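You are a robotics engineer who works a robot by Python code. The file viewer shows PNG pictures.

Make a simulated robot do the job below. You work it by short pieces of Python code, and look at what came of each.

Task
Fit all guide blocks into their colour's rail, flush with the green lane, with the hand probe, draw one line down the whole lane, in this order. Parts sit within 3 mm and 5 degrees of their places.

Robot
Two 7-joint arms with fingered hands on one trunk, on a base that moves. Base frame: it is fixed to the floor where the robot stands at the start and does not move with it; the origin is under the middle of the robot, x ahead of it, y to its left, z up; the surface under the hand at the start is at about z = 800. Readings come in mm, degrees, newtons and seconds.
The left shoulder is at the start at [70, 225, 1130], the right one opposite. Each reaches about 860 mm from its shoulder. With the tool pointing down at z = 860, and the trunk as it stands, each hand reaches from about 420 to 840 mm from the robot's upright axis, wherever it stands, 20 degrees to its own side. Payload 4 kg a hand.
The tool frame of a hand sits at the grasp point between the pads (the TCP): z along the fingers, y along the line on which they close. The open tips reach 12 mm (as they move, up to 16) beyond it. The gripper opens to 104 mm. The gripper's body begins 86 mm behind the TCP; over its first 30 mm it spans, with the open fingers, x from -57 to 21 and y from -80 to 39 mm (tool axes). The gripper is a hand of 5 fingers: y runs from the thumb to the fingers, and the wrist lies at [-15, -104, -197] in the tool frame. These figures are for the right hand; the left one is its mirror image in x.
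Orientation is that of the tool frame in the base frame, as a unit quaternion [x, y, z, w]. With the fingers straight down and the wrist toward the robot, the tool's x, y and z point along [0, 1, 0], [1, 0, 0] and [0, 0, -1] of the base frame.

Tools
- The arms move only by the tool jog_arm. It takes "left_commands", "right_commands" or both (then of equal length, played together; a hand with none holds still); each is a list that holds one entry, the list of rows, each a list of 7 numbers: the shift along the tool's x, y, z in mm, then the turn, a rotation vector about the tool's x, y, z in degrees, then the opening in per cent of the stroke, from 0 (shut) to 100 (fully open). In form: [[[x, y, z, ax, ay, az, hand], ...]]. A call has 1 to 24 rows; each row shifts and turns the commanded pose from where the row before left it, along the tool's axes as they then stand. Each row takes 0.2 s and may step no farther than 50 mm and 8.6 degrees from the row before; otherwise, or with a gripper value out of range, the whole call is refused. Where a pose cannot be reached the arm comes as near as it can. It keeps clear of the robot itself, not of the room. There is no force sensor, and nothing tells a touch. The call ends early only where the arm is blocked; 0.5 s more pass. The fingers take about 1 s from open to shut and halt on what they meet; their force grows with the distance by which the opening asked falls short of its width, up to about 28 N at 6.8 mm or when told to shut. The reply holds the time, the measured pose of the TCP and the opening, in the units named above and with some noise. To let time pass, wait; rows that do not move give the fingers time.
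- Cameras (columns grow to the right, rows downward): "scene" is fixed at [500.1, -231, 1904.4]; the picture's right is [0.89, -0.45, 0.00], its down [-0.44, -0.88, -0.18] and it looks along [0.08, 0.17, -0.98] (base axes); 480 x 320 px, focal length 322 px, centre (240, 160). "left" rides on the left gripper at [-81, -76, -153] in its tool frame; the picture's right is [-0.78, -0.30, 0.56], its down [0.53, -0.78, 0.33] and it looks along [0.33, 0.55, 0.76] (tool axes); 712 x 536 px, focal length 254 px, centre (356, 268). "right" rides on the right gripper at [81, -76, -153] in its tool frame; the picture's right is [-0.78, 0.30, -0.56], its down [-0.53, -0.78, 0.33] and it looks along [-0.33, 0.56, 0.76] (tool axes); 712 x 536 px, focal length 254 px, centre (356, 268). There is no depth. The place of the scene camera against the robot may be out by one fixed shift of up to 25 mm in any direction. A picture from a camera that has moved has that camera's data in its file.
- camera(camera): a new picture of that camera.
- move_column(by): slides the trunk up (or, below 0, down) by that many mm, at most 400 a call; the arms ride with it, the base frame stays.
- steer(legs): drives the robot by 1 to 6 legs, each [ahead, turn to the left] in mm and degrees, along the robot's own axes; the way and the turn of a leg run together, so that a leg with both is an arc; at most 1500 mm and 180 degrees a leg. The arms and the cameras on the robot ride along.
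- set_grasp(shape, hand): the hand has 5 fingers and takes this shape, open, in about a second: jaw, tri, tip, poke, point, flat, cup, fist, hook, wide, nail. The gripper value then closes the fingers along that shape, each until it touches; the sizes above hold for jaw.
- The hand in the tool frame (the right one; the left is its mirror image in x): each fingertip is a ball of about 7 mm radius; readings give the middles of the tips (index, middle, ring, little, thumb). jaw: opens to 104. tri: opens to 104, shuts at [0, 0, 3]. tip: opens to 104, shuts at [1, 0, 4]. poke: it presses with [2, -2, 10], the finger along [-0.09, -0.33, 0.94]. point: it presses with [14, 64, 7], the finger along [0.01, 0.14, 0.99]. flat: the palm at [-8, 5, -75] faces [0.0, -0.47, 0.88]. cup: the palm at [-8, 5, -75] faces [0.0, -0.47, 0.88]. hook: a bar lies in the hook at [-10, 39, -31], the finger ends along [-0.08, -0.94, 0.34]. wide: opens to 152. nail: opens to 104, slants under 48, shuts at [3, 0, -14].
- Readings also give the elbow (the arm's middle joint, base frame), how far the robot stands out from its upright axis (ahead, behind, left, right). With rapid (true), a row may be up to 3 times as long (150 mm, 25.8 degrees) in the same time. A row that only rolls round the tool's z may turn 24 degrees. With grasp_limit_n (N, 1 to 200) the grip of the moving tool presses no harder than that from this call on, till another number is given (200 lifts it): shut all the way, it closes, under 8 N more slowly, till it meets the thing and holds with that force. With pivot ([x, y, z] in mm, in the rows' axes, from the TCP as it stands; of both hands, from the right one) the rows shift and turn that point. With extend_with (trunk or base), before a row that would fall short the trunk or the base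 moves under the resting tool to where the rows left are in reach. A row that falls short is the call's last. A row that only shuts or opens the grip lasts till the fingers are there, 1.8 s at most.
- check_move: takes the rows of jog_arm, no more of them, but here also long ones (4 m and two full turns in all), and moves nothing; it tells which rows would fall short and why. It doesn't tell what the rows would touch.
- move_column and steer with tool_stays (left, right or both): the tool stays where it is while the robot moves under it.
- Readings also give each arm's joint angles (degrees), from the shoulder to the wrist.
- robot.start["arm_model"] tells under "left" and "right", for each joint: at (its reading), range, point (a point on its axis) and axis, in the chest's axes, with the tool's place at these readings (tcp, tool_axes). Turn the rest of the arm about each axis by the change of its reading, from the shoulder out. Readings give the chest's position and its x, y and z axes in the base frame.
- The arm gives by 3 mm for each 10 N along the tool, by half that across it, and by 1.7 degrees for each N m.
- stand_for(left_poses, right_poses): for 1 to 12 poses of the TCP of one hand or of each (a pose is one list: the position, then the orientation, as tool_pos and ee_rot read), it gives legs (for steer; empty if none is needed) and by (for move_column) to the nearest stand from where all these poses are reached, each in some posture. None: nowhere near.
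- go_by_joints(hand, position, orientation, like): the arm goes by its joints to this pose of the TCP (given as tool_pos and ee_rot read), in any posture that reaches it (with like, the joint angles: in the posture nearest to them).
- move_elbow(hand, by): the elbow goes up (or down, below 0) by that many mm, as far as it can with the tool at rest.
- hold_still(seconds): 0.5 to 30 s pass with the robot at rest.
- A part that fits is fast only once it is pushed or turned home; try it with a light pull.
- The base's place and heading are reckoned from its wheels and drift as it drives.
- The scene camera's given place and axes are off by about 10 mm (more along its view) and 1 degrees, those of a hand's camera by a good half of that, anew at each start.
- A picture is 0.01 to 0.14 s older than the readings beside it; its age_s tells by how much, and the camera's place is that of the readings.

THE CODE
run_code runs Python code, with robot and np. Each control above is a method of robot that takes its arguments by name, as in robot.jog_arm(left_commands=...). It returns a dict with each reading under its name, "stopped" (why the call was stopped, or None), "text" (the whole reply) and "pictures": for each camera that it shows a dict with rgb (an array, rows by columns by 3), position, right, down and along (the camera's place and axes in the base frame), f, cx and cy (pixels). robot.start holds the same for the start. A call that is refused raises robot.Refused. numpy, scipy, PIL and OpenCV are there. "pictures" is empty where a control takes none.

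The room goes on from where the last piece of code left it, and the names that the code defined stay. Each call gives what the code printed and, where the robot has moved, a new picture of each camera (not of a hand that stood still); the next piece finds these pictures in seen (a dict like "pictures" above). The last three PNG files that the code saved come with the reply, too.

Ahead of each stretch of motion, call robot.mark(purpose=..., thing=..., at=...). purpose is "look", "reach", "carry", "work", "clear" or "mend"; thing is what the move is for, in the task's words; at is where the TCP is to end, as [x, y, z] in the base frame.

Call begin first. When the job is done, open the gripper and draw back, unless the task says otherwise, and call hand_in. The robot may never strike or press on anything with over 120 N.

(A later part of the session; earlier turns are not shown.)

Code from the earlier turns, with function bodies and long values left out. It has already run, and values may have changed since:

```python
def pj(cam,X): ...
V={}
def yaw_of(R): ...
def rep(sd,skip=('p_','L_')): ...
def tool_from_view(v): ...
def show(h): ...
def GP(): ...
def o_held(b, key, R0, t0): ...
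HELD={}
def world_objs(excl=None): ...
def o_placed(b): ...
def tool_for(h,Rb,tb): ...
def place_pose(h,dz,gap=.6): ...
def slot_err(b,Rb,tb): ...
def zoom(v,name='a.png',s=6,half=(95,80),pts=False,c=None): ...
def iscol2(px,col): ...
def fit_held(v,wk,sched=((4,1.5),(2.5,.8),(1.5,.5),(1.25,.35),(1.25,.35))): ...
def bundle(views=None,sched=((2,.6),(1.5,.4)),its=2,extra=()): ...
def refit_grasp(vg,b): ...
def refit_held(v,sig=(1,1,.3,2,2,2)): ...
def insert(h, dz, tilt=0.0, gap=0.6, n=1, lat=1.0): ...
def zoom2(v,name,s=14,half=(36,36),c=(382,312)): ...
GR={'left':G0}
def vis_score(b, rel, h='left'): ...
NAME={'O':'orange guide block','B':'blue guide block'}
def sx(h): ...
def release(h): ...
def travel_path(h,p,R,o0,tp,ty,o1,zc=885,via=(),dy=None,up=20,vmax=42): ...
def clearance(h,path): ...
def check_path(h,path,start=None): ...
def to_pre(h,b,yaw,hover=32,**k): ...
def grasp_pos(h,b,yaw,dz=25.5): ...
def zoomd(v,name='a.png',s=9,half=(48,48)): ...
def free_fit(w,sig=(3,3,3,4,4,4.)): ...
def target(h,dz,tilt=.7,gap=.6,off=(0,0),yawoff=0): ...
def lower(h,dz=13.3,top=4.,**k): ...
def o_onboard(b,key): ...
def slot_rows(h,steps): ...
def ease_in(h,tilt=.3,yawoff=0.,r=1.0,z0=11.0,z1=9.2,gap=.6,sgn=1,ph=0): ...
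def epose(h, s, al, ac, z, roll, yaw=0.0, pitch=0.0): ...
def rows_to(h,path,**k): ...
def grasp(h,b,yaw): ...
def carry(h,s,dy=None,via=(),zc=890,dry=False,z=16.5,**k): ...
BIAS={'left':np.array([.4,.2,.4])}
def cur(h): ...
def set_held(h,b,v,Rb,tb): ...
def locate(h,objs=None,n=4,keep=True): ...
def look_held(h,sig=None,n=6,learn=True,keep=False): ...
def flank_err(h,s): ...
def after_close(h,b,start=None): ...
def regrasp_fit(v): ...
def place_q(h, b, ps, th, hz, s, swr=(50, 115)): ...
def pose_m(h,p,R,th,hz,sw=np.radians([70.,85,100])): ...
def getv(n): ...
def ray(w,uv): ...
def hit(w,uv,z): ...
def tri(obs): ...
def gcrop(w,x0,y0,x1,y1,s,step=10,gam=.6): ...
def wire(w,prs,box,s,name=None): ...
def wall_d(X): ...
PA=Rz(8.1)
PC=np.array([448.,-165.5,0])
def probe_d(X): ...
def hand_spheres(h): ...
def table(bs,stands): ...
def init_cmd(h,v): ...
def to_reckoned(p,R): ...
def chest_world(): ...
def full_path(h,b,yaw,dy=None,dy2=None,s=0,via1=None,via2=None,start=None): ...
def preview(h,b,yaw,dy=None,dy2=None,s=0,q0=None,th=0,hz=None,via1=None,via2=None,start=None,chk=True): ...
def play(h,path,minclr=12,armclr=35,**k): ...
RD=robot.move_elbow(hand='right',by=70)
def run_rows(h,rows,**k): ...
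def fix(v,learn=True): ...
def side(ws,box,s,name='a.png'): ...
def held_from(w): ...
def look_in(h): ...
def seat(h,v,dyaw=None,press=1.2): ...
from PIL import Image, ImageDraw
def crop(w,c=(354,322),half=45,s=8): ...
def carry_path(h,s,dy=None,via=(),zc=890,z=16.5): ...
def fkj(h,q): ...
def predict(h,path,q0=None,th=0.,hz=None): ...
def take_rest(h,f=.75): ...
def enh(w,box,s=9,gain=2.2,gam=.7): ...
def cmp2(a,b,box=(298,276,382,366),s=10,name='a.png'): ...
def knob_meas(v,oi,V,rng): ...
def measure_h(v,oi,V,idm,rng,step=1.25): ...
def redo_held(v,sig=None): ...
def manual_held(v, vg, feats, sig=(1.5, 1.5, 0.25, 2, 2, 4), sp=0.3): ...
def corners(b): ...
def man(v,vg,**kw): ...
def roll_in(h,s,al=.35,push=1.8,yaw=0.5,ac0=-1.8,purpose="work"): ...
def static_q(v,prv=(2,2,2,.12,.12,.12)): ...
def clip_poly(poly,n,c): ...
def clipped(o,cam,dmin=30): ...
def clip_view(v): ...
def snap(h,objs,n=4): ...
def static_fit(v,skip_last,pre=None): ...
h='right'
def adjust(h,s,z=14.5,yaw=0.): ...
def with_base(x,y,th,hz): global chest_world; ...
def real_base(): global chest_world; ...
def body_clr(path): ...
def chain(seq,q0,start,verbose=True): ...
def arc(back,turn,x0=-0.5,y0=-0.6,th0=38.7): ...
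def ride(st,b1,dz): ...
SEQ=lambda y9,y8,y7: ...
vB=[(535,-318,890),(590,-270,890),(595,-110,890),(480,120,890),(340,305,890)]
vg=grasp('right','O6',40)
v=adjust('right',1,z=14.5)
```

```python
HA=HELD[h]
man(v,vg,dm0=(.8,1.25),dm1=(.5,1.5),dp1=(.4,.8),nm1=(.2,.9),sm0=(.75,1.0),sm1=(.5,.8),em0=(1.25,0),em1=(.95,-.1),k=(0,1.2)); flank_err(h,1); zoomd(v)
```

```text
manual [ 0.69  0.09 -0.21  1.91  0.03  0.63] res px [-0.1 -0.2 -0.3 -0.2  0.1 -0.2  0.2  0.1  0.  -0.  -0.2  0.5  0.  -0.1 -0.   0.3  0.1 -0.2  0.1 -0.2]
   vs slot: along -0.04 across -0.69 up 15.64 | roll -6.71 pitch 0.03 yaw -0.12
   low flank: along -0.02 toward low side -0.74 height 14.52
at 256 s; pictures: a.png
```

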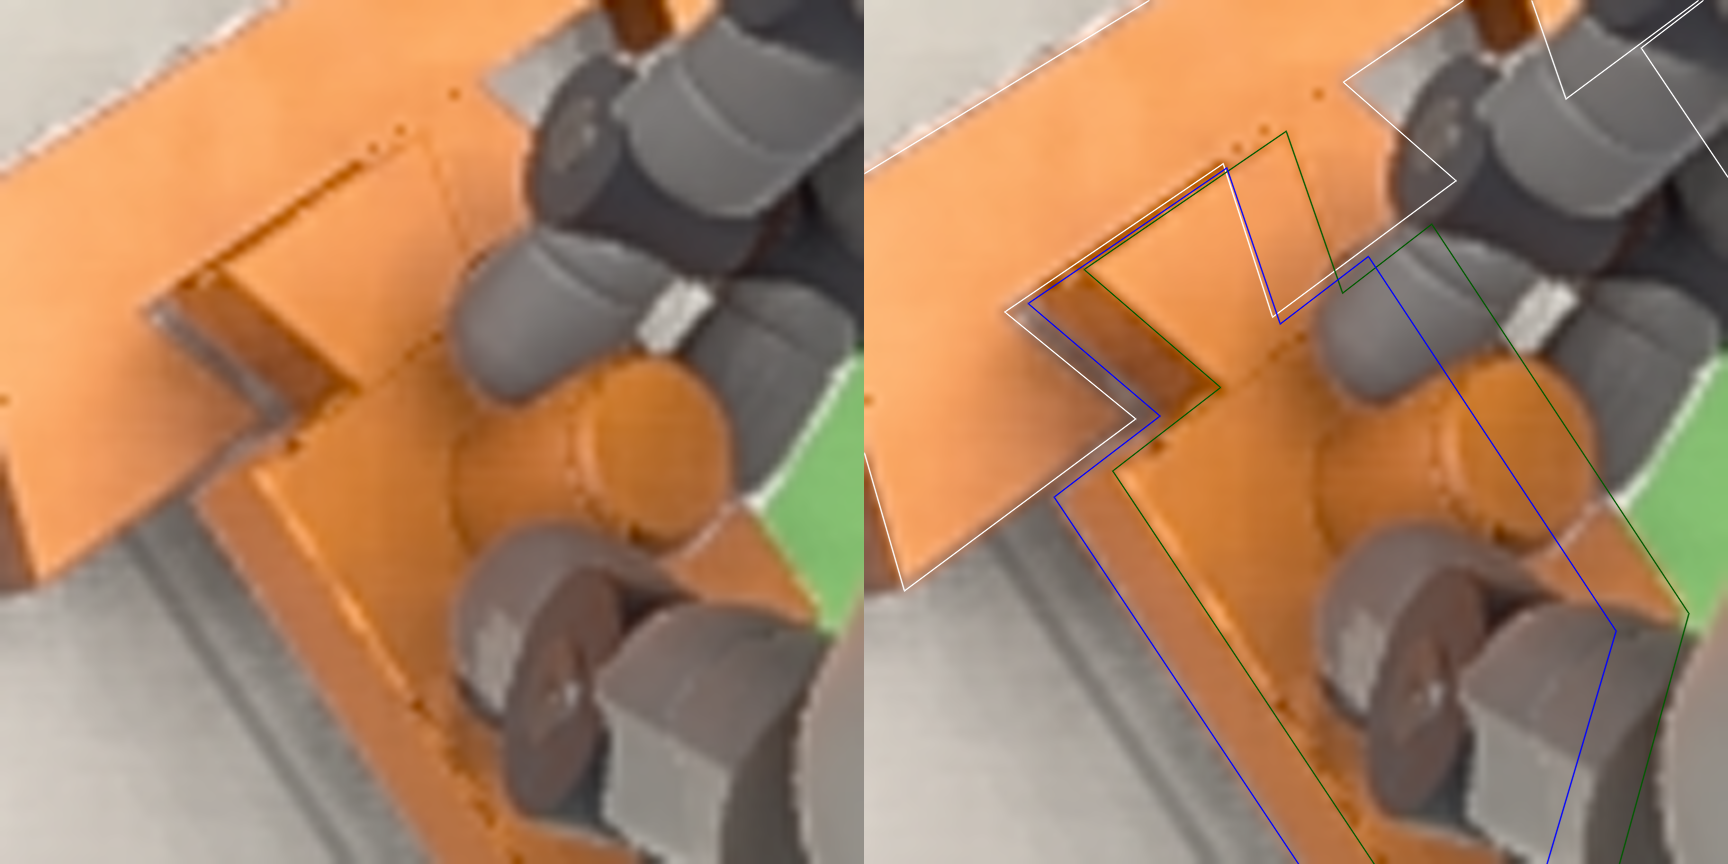

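```python
v=roll_in('right',1,al=.4,yaw=0.,push=1.1,ac0=-1.4); zoomd(v)
```

```text
t 257.9 right pos [359.8  60.5 842.9] yaw 125.9 gap 10.1 q [75, 69, -113, 126, 90, -32, -42] elb [ 481. -291. 1176.] chest z 1220.1
r134 (599, 0.27) [-2.76 -0.6   0.35 -0.05 -0.13 -0.02] off [0.91 0.04 2.84] [ 0.   -0.1  -0.17]
   held 193 0.47 moved in hand [ 0.65  0.92 -0.58 -2.97  4.04 -1.79] sd [0.1  0.19 0.32 0.37 0.34 0.25]
   vs slot: along 0.26 across 0.64 up 8.99 | roll -2.39 pitch 4.32 yaw -1.96
at 258 s; pictures: scene, right, a.png
```

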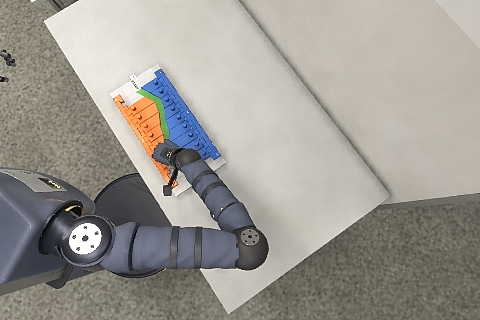

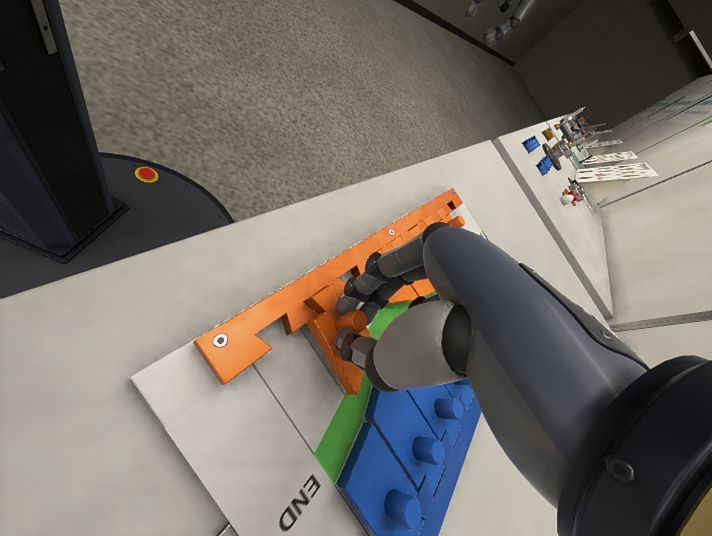

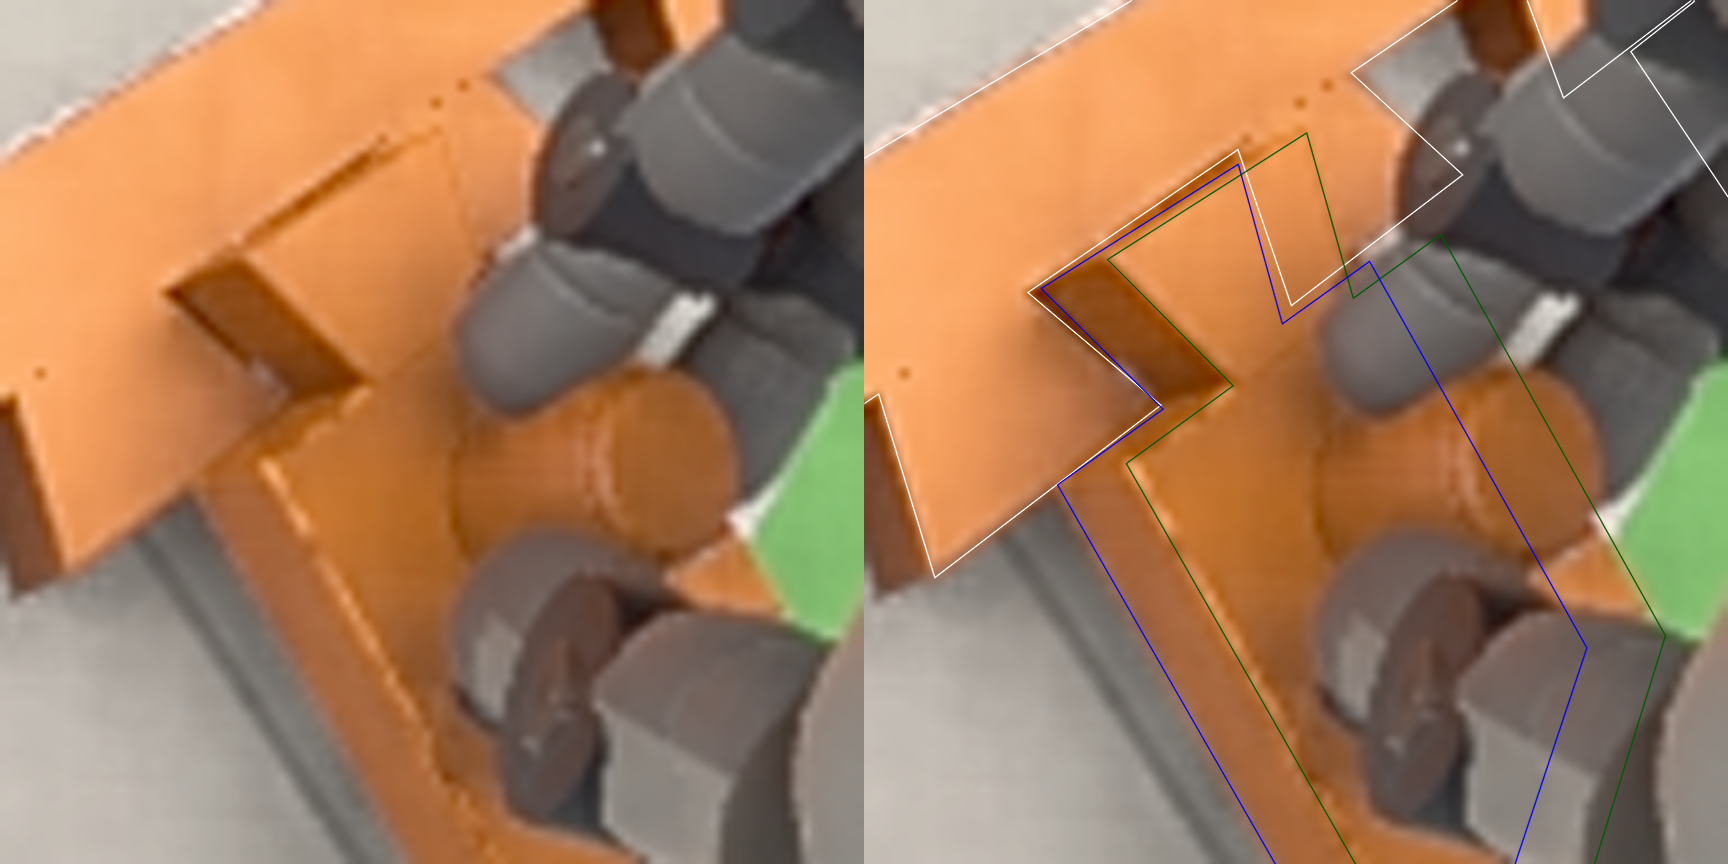

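```python
robot.mark(purpose="mend",thing=NAME['O'],at=place_pose(h,0)[0].tolist())
slot_rows(h,[(0,0,3.0),(-.2,0,1.2,1.8)]); v1=v; v=look_in(h); zoomd(v)
```

```text
t 258.8 right pos [357.8  58.8 845. ] yaw 127.8 gap 9.9 q [75, 69, -112, 126, 91, -33, -45] elb [ 481. -291. 1176.] chest z 1220.1
r135 (607, 0.26) [-2.09 -0.37 -0.62 -0.05 -0.16 -0.09] off [-0.27 -1.52 -0.32] [ 0.23 -0.13 -0.13]
   held 198 0.44 moved in hand [ 0.13  0.24 -0.01  2.64 -4.46 -1.57] sd [0.1  0.18 0.3  0.33 0.43 0.27]
   vs slot: along 0.51 across 0.16 up 8.64 | roll -0.20 pitch -0.54 yaw -1.70
at 259 s; pictures: scene, a.png
```

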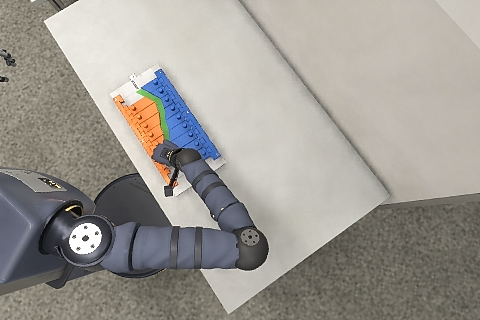

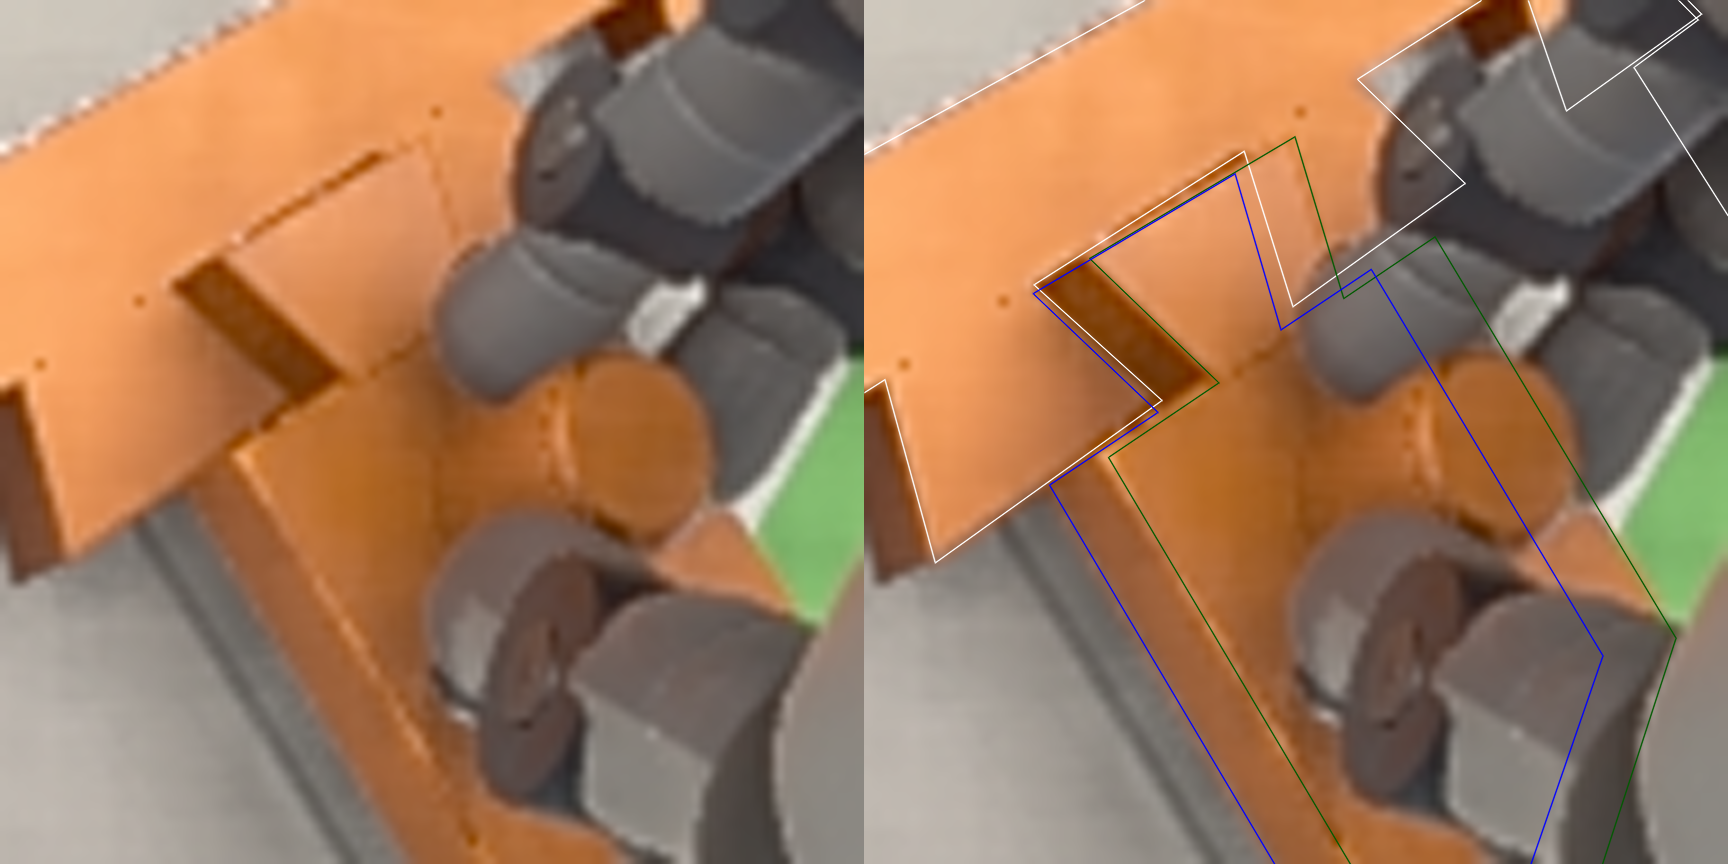

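```python
robot.mark(purpose="work",thing=NAME['O'],at=place_pose(h,0)[0].tolist())
slot_rows(h,[(0,.4,-3.5,.8),(0,.2,-3.5),(0,0,-2.8)]); v=look_in(h); zoomd(v); BB_O=BIAS['right'].copy()
q0=RD['right_joint angles']; p,R=cur('right')
vA=[(400,40,888),(560,-40,890),(595,-160,890),(580,-280,890),(535,-318,886)]
for yaw in (155,165,175,185): chain([('O7',yaw,-166,vA,vB)],q0,(p,R))
```

```text
t 259.9 right pos [357.   58.  836.8] yaw 128.5 gap 10.6 q [74, 68, -113, 125, 91, -32, -46] elb [ 486. -287. 1175.] chest z 1220.1
r136 (617, 0.29) [-1.86  1.23 -0.07 -0.01 -0.11  0.01] off [-1.17 -1.19  1.89] [ 0.24 -0.18  0.02]
   held 200 0.29 moved in hand [ 0.45 -0.6  -0.28  1.54 -0.32  0.51] sd [0.09 0.18 0.31 0.35 0.42 0.25]
   vs slot: along 0.21 across 0.71 up 0.63 | roll 1.30 pitch -1.11 yaw -0.25
  O7 pick 155 place -11 rel -20 rows 17 26 probe 48 50 arm 83.0 body 121  pick [  75.  100. -116.   84.  124.  -79. -147.] place [  68.   -3.  -98.   89.   42. -108.  144.] marg [88. 16. 31. 14. 31.  2. 25.]
  O7 pick 165 place -1 rel -10 rows 17 26 probe 43 50 arm 83.0 body 121  pick [  75.   98. -115.   85.  118.  -82. -152.] place [  63.    0.  -94.   93.   32. -108.  132.] marg [88. 19. 32. 15. 32.  2. 20.]
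  O7 pick 175 place 9 rel 0 rows 17 26 probe 41 46 arm 83.0 body 121  pick [  75.   97. -115.   87.  113.  -84. -156.] place [  61.    3.  -93.   97.   26. -105.  122.] marg [87. 23. 32. 16. 33.  5. 16.]
  O7 pick 185 place 19 rel 10 rows 17 26 probe 42 44 arm 83.0 body 121  pick [  76.   97. -115.   90.  107.  -86. -160.] place [ 62.   6. -95. 101.  24. -99. 116.] marg [85. 25. 32. 17. 34. 11. 12.]
at 260 s; pictures: scene, right, a.png
```

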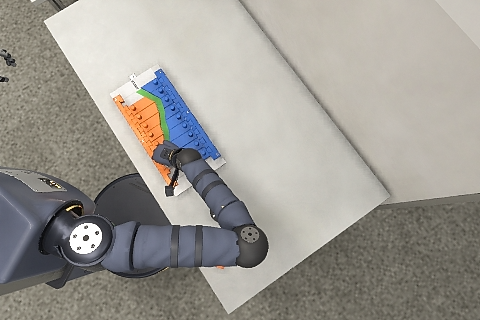

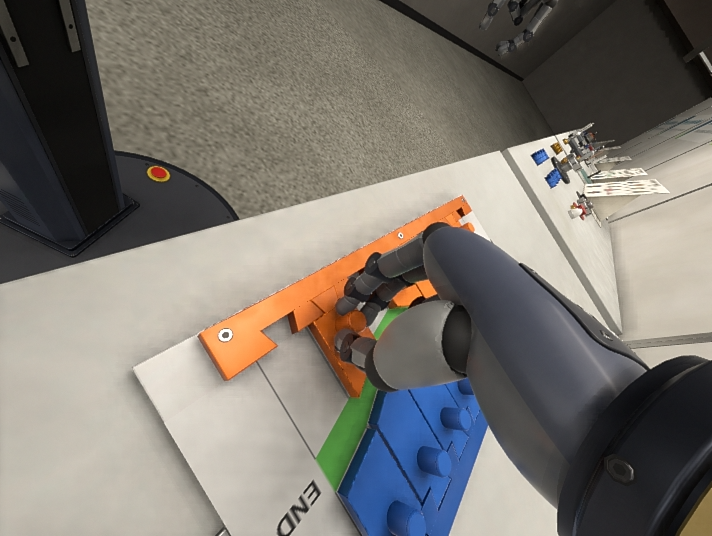

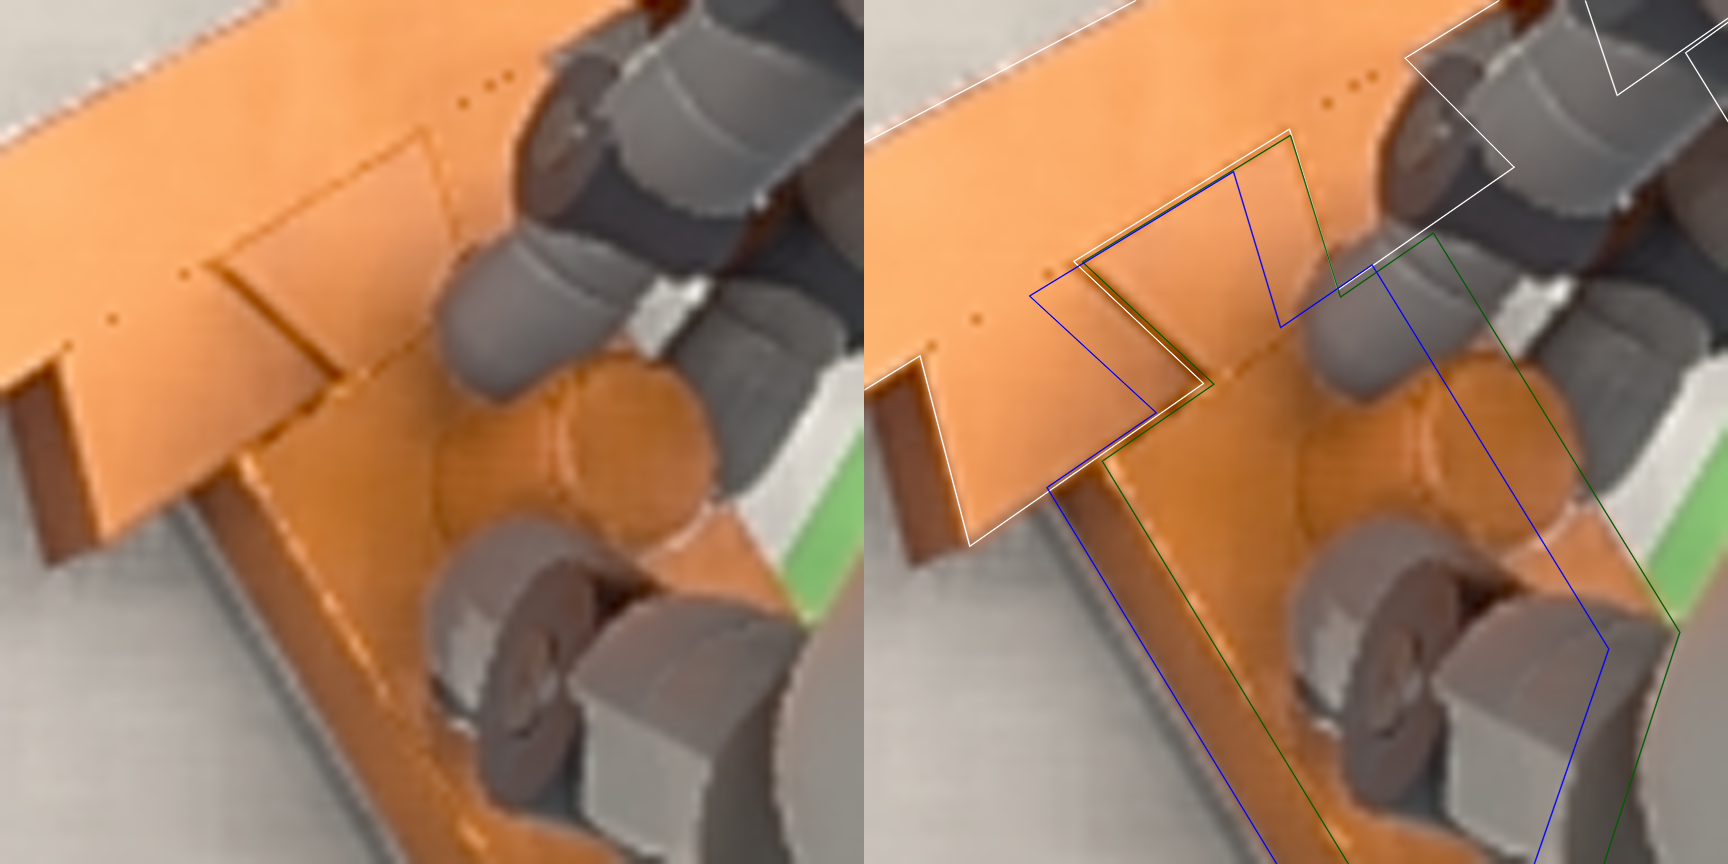

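```python
BIAS['right']=np.array([-1.,1.8,0.])
v=to_pre('right','O7',180,via=vA,dy=180-yaw_of(cur('right')[1])); zoom(v,'a.png',4,(140,110),True)
```

```text
17 rows, clearance probe/wall (46, 212) arm 72 forecast q [  77.  101. -110.   92.  108.  -91. -156.]
t 265.6 right pos [ 500.2 -326.9  859.5] yaw 179.4 gap 30.0 q [79, 100, -112, 91, 108, -91, -156] elb [ 366. -419. 1223.] chest z 1220.0
r137 (219, 0.23) [-3.37 -0.52 -1.28 -0.08 -0.04 -0.14] off [-0.22 -0.08 -0.38] [ 0.12 -0.1  -0.3 ]
block moved [0.06 0.12 0.37] {}
at 266 s; pictures: scene, right, a.png
```

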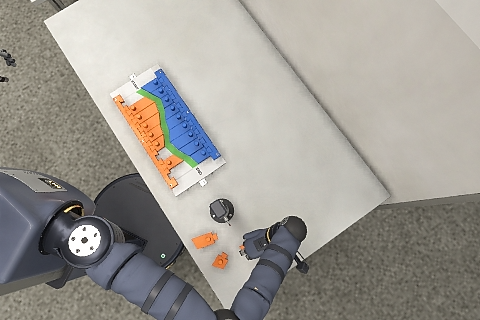

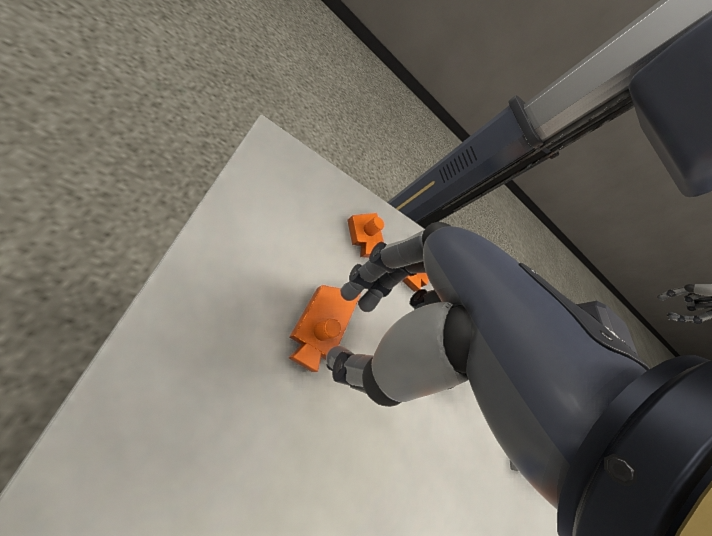

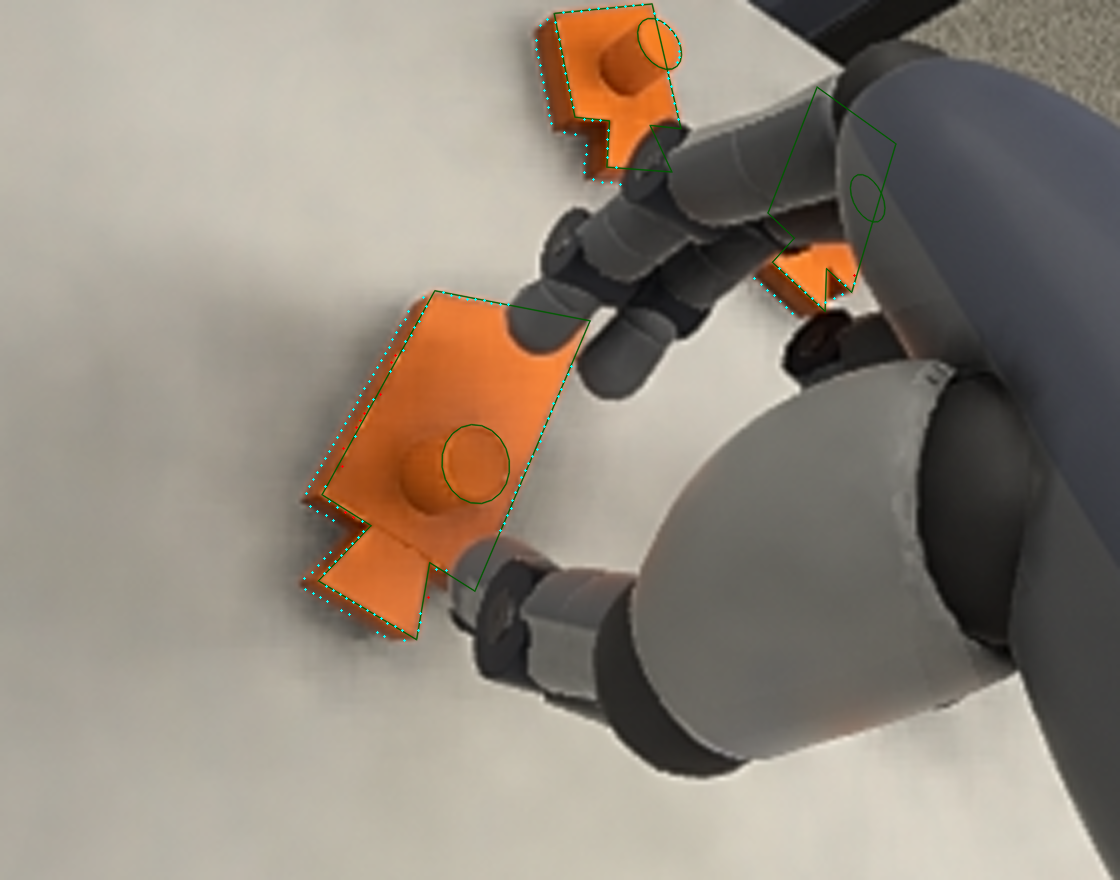

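```python
vg=grasp('right','O7',180); zoom(vg,'a.png',7,(80,80),True)
```

```text
t 267.9 right pos [ 500.5 -326.8  827.9] yaw 179.5 gap 9.6 q [76, 97, -115, 88, 110, -85, -158] elb [ 378. -405. 1217.] chest z 1220.0
   tips [10.3, 10.2, 4.0] [-8.9, 10.7, 3.1] [-0.2, -10.8, 1.5]
   fit 203 0.35 knob in tool [-0.58  1.43  5.44] sd z 0.38
r139 (90, 0.18) [-1.51 -0.32  0.12 -0.02  0.14 -0.  ] off [ 1.63 -0.05  1.4 ] [0.04 0.2  0.09] shifted by [ 1.12  0.36 -2.15]
at 268 s; pictures: scene, right, a.png
```

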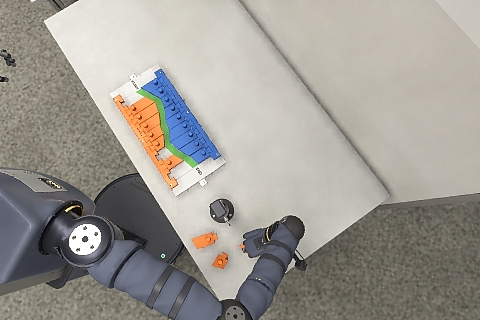

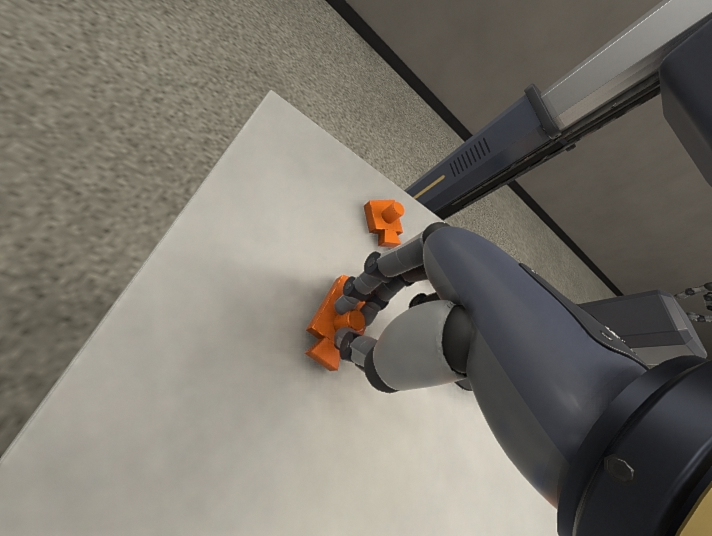

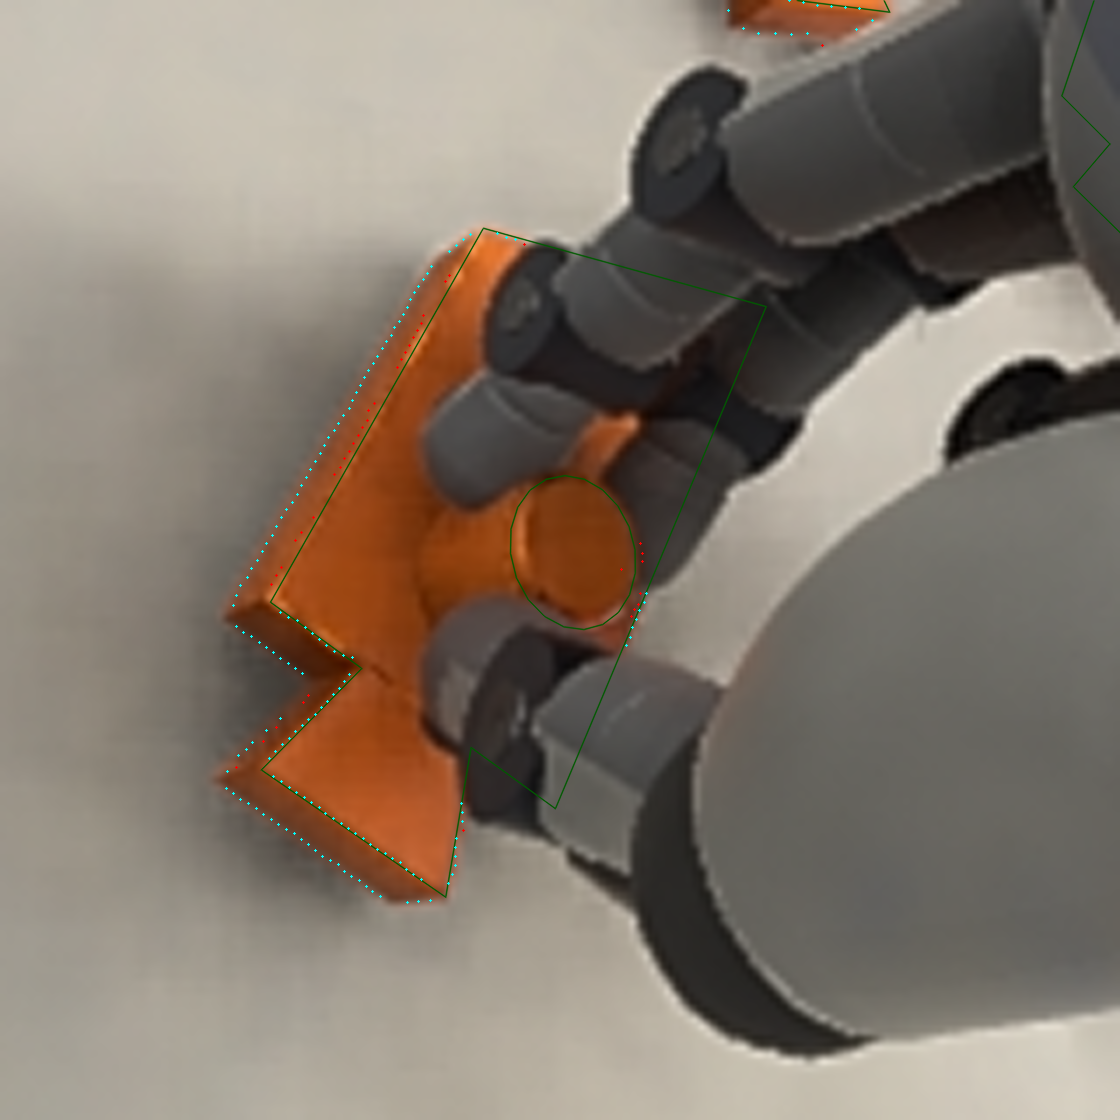

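```python
BIAS['right']=np.array([.8,.5,.5])
v=carry('right',-1,z=17,via=vB,dy=-165); cmp2(vg,v,box=(296,266,384,380),s=9)
```

```text
25 rows, clearance probe/wall (47, 232) arm 97 forecast q [  59.    5.  -91.  100.   22. -103.  116.]
t 274.7 right pos [317.6 336.2 855.8] yaw 14.4 gap 9.1 q [55, 5, -87, 100, 17, -104, 112] elb [ 412.   24. 1033.] chest z 1224.4
r140 (463, 0.23) [ 1.61  1.04 -0.76  0.08 -0.1  -0.01] off [ 1.29  1.04 -0.66] [-0.13 -0.09  0.06]
   held 186 0.2 moved in hand [-1.46 -0.12 -0.01 -2.8   1.46 -1.68] sd [0.11 0.11 0.22 0.38 0.47 0.16]
   vs slot: along -0.24 across 1.63 up 17.88 | roll 4.29 pitch 1.67 yaw -1.72
   low flank: along -0.53 toward low side -1.86 height 17.38
at 275 s; pictures: scene, right, a.png
```

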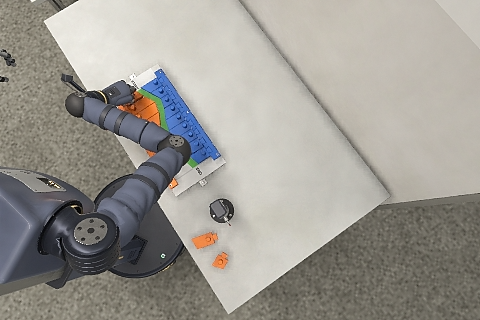

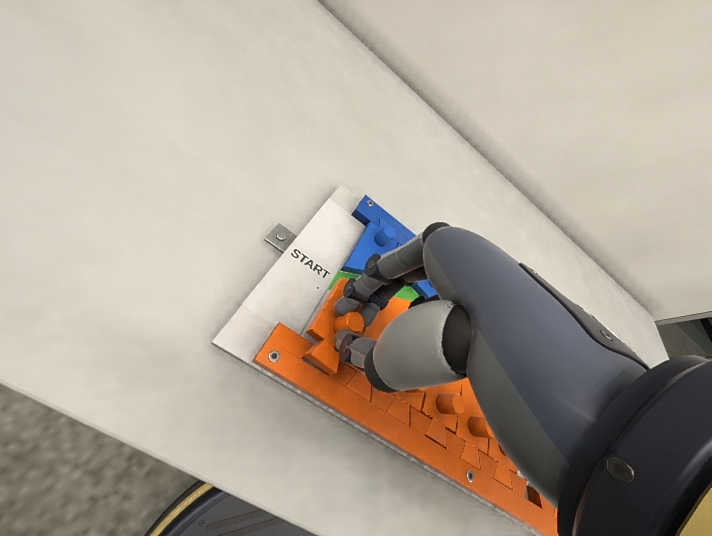

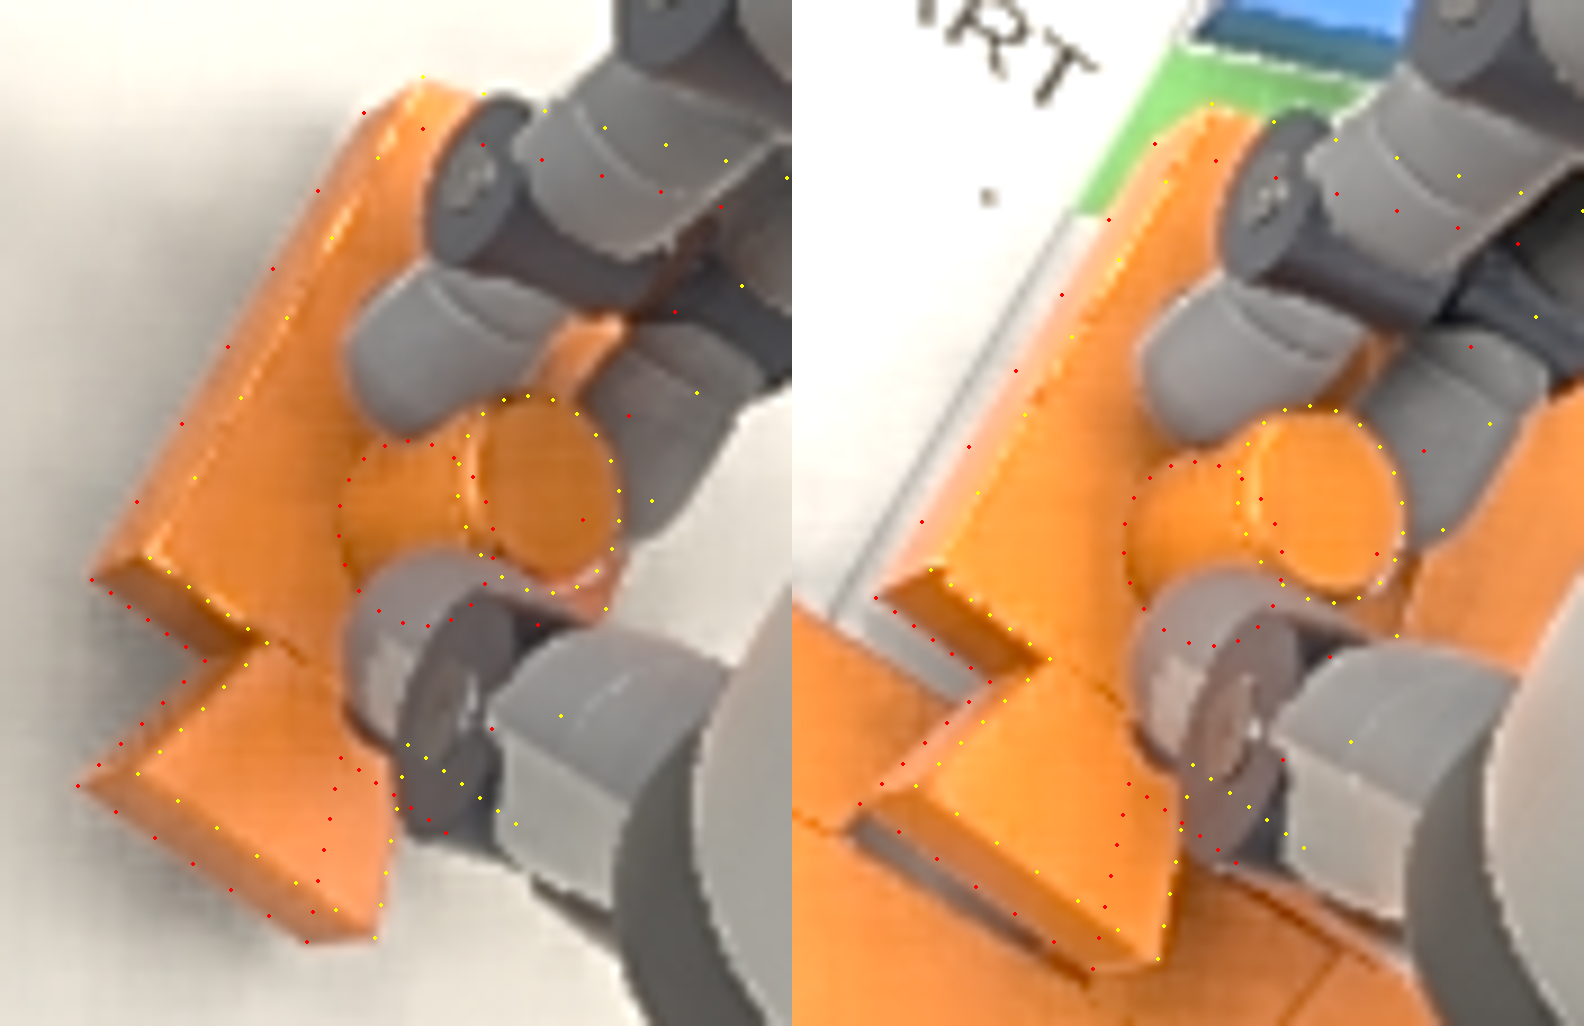

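```python
take_rest('right',.4)
v=roll_in('right',-1,al=.35,yaw=.5); zoomd(v)
```

```text
rest [ 0.39  0.31 -0.2 ] bias [ 1.86  1.35 -0.04]
t 276.6 right pos [316.6 338.6 844.5] yaw 16.3 gap 8.3 q [56, 3, -89, 96, 18, -105, 109] elb [ 405.   40. 1037.] chest z 1224.7
r141 (484, 0.21) [ 1.25 -0.83 -0.82  0.01 -0.1   0.04] off [-0.78 -0.42  0.69] [-0.25  0.14  0.04]
   held 165 0.26 moved in hand [-0.04  0.44 -0.2   0.99 -0.96 -0.38] sd [0.15 0.11 0.31 0.39 0.53 0.19]
   vs slot: along -0.39 across 0.23 up 5.74 | roll 0.62 pitch -0.92 yaw -0.34
at 277 s; pictures: scene, right, a.png
```

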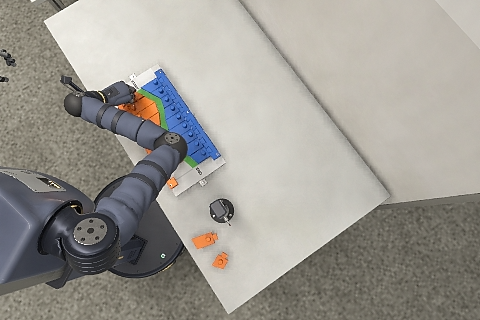

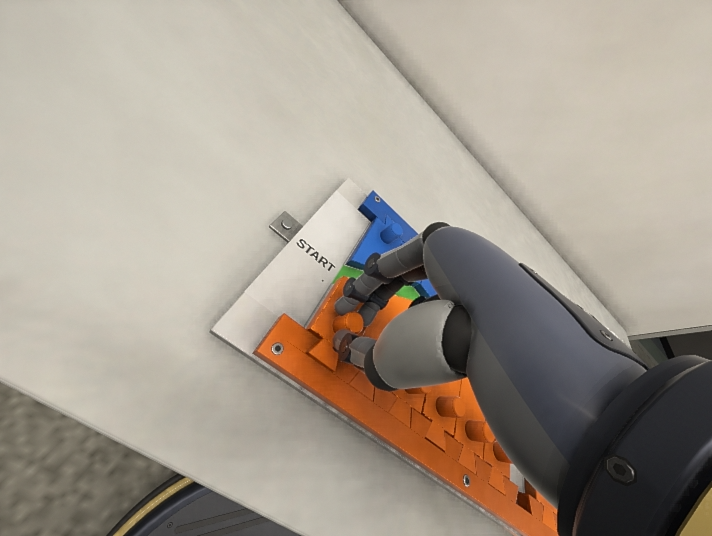

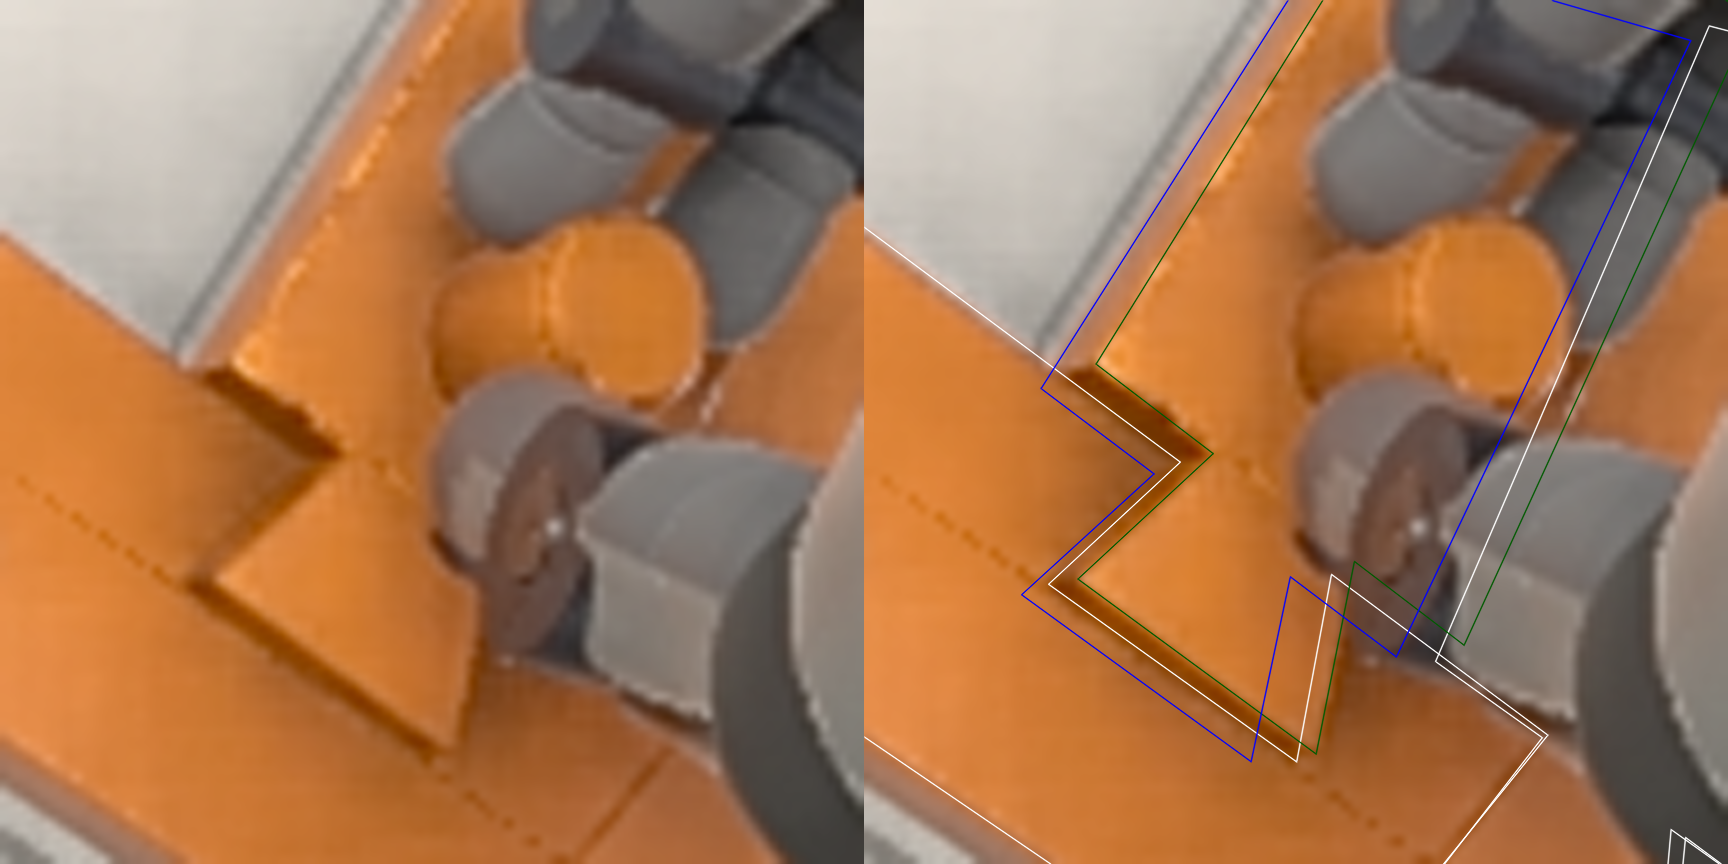

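```python
v=seat('right',v,press=1.6); zoomd(v); BB=BIAS['right'].copy()
print(PC,PA)
def show_crop(n,box,s,gam=.6):
    w=getv(n); im=np.clip(w.img[box[1]:box[3],box[0]:box[2]]/255.,0,1)**gam
    return Image.fromarray((im*255).astype(np.uint8)).resize((int((box[2]-box[0])*s),int((box[3]-box[1])*s)),Image.BICUBIC)
for n in ('l7','l11','r1','sright','r93','r95'):
    try:
        w=getv(n); c=w.cam(V); print(n,c[1].round(0),pj(c,np.array([[448,-165.5,958.],[448,-165.5,802]])).round(0).tolist())
    except Exception as e: print(n,e)
show_crop('r93',(110,30,370,390),3.4).save('b.png')
```

```text
t 277.5 right pos [318.6 337.6 837. ] yaw 16.3 gap 8.5 q [55, 3, -90, 95, 18, -104, 109] elb [ 402.   36. 1037.] chest z 1224.8
r142 (489, 0.2) [-0.54  0.13 -0.01 -0.01 -0.07  0.01] off [-0.51 -0.19  0.95] [-0.11  0.1  -0.19]
   held 96 0.37 moved in hand [ 0.08 -0.47  0.14  4.86  3.25 -0.22] sd [0.32 0.15 0.38 0.59 0.6  0.3 ]
   vs slot: along -0.95 across 1.95 up -0.05 | roll 6.01 pitch 1.57 yaw -0.61
[ 448.  -165.5    0. ] [[ 0.99 -0.14  0.  ]
 [ 0.14  0.99  0.  ]
 [ 0.    0.    1.  ]]
l7 [ 239.  278. 1005.] [[205.0, 45.0], [292.0, 132.0]]
l11 [248. 289. 998.] [[180.0, 64.0], [273.0, 145.0]]
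r1 [ 444. -248. 1314.] [[77.0, 344.0], [105.0, 356.0]]
sright [ 444. -248. 1224.] [[43.0, 329.0], [92.0, 350.0]]
r93 [ 465. -225. 1009.] [[277.0, 133.0], [205.0, 290.0]]
r95 [ 471. -228.  975.] [[329.0, -44.0], [208.0, 267.0]]
at 278 s; pictures: scene, right, a.png, b.png
```

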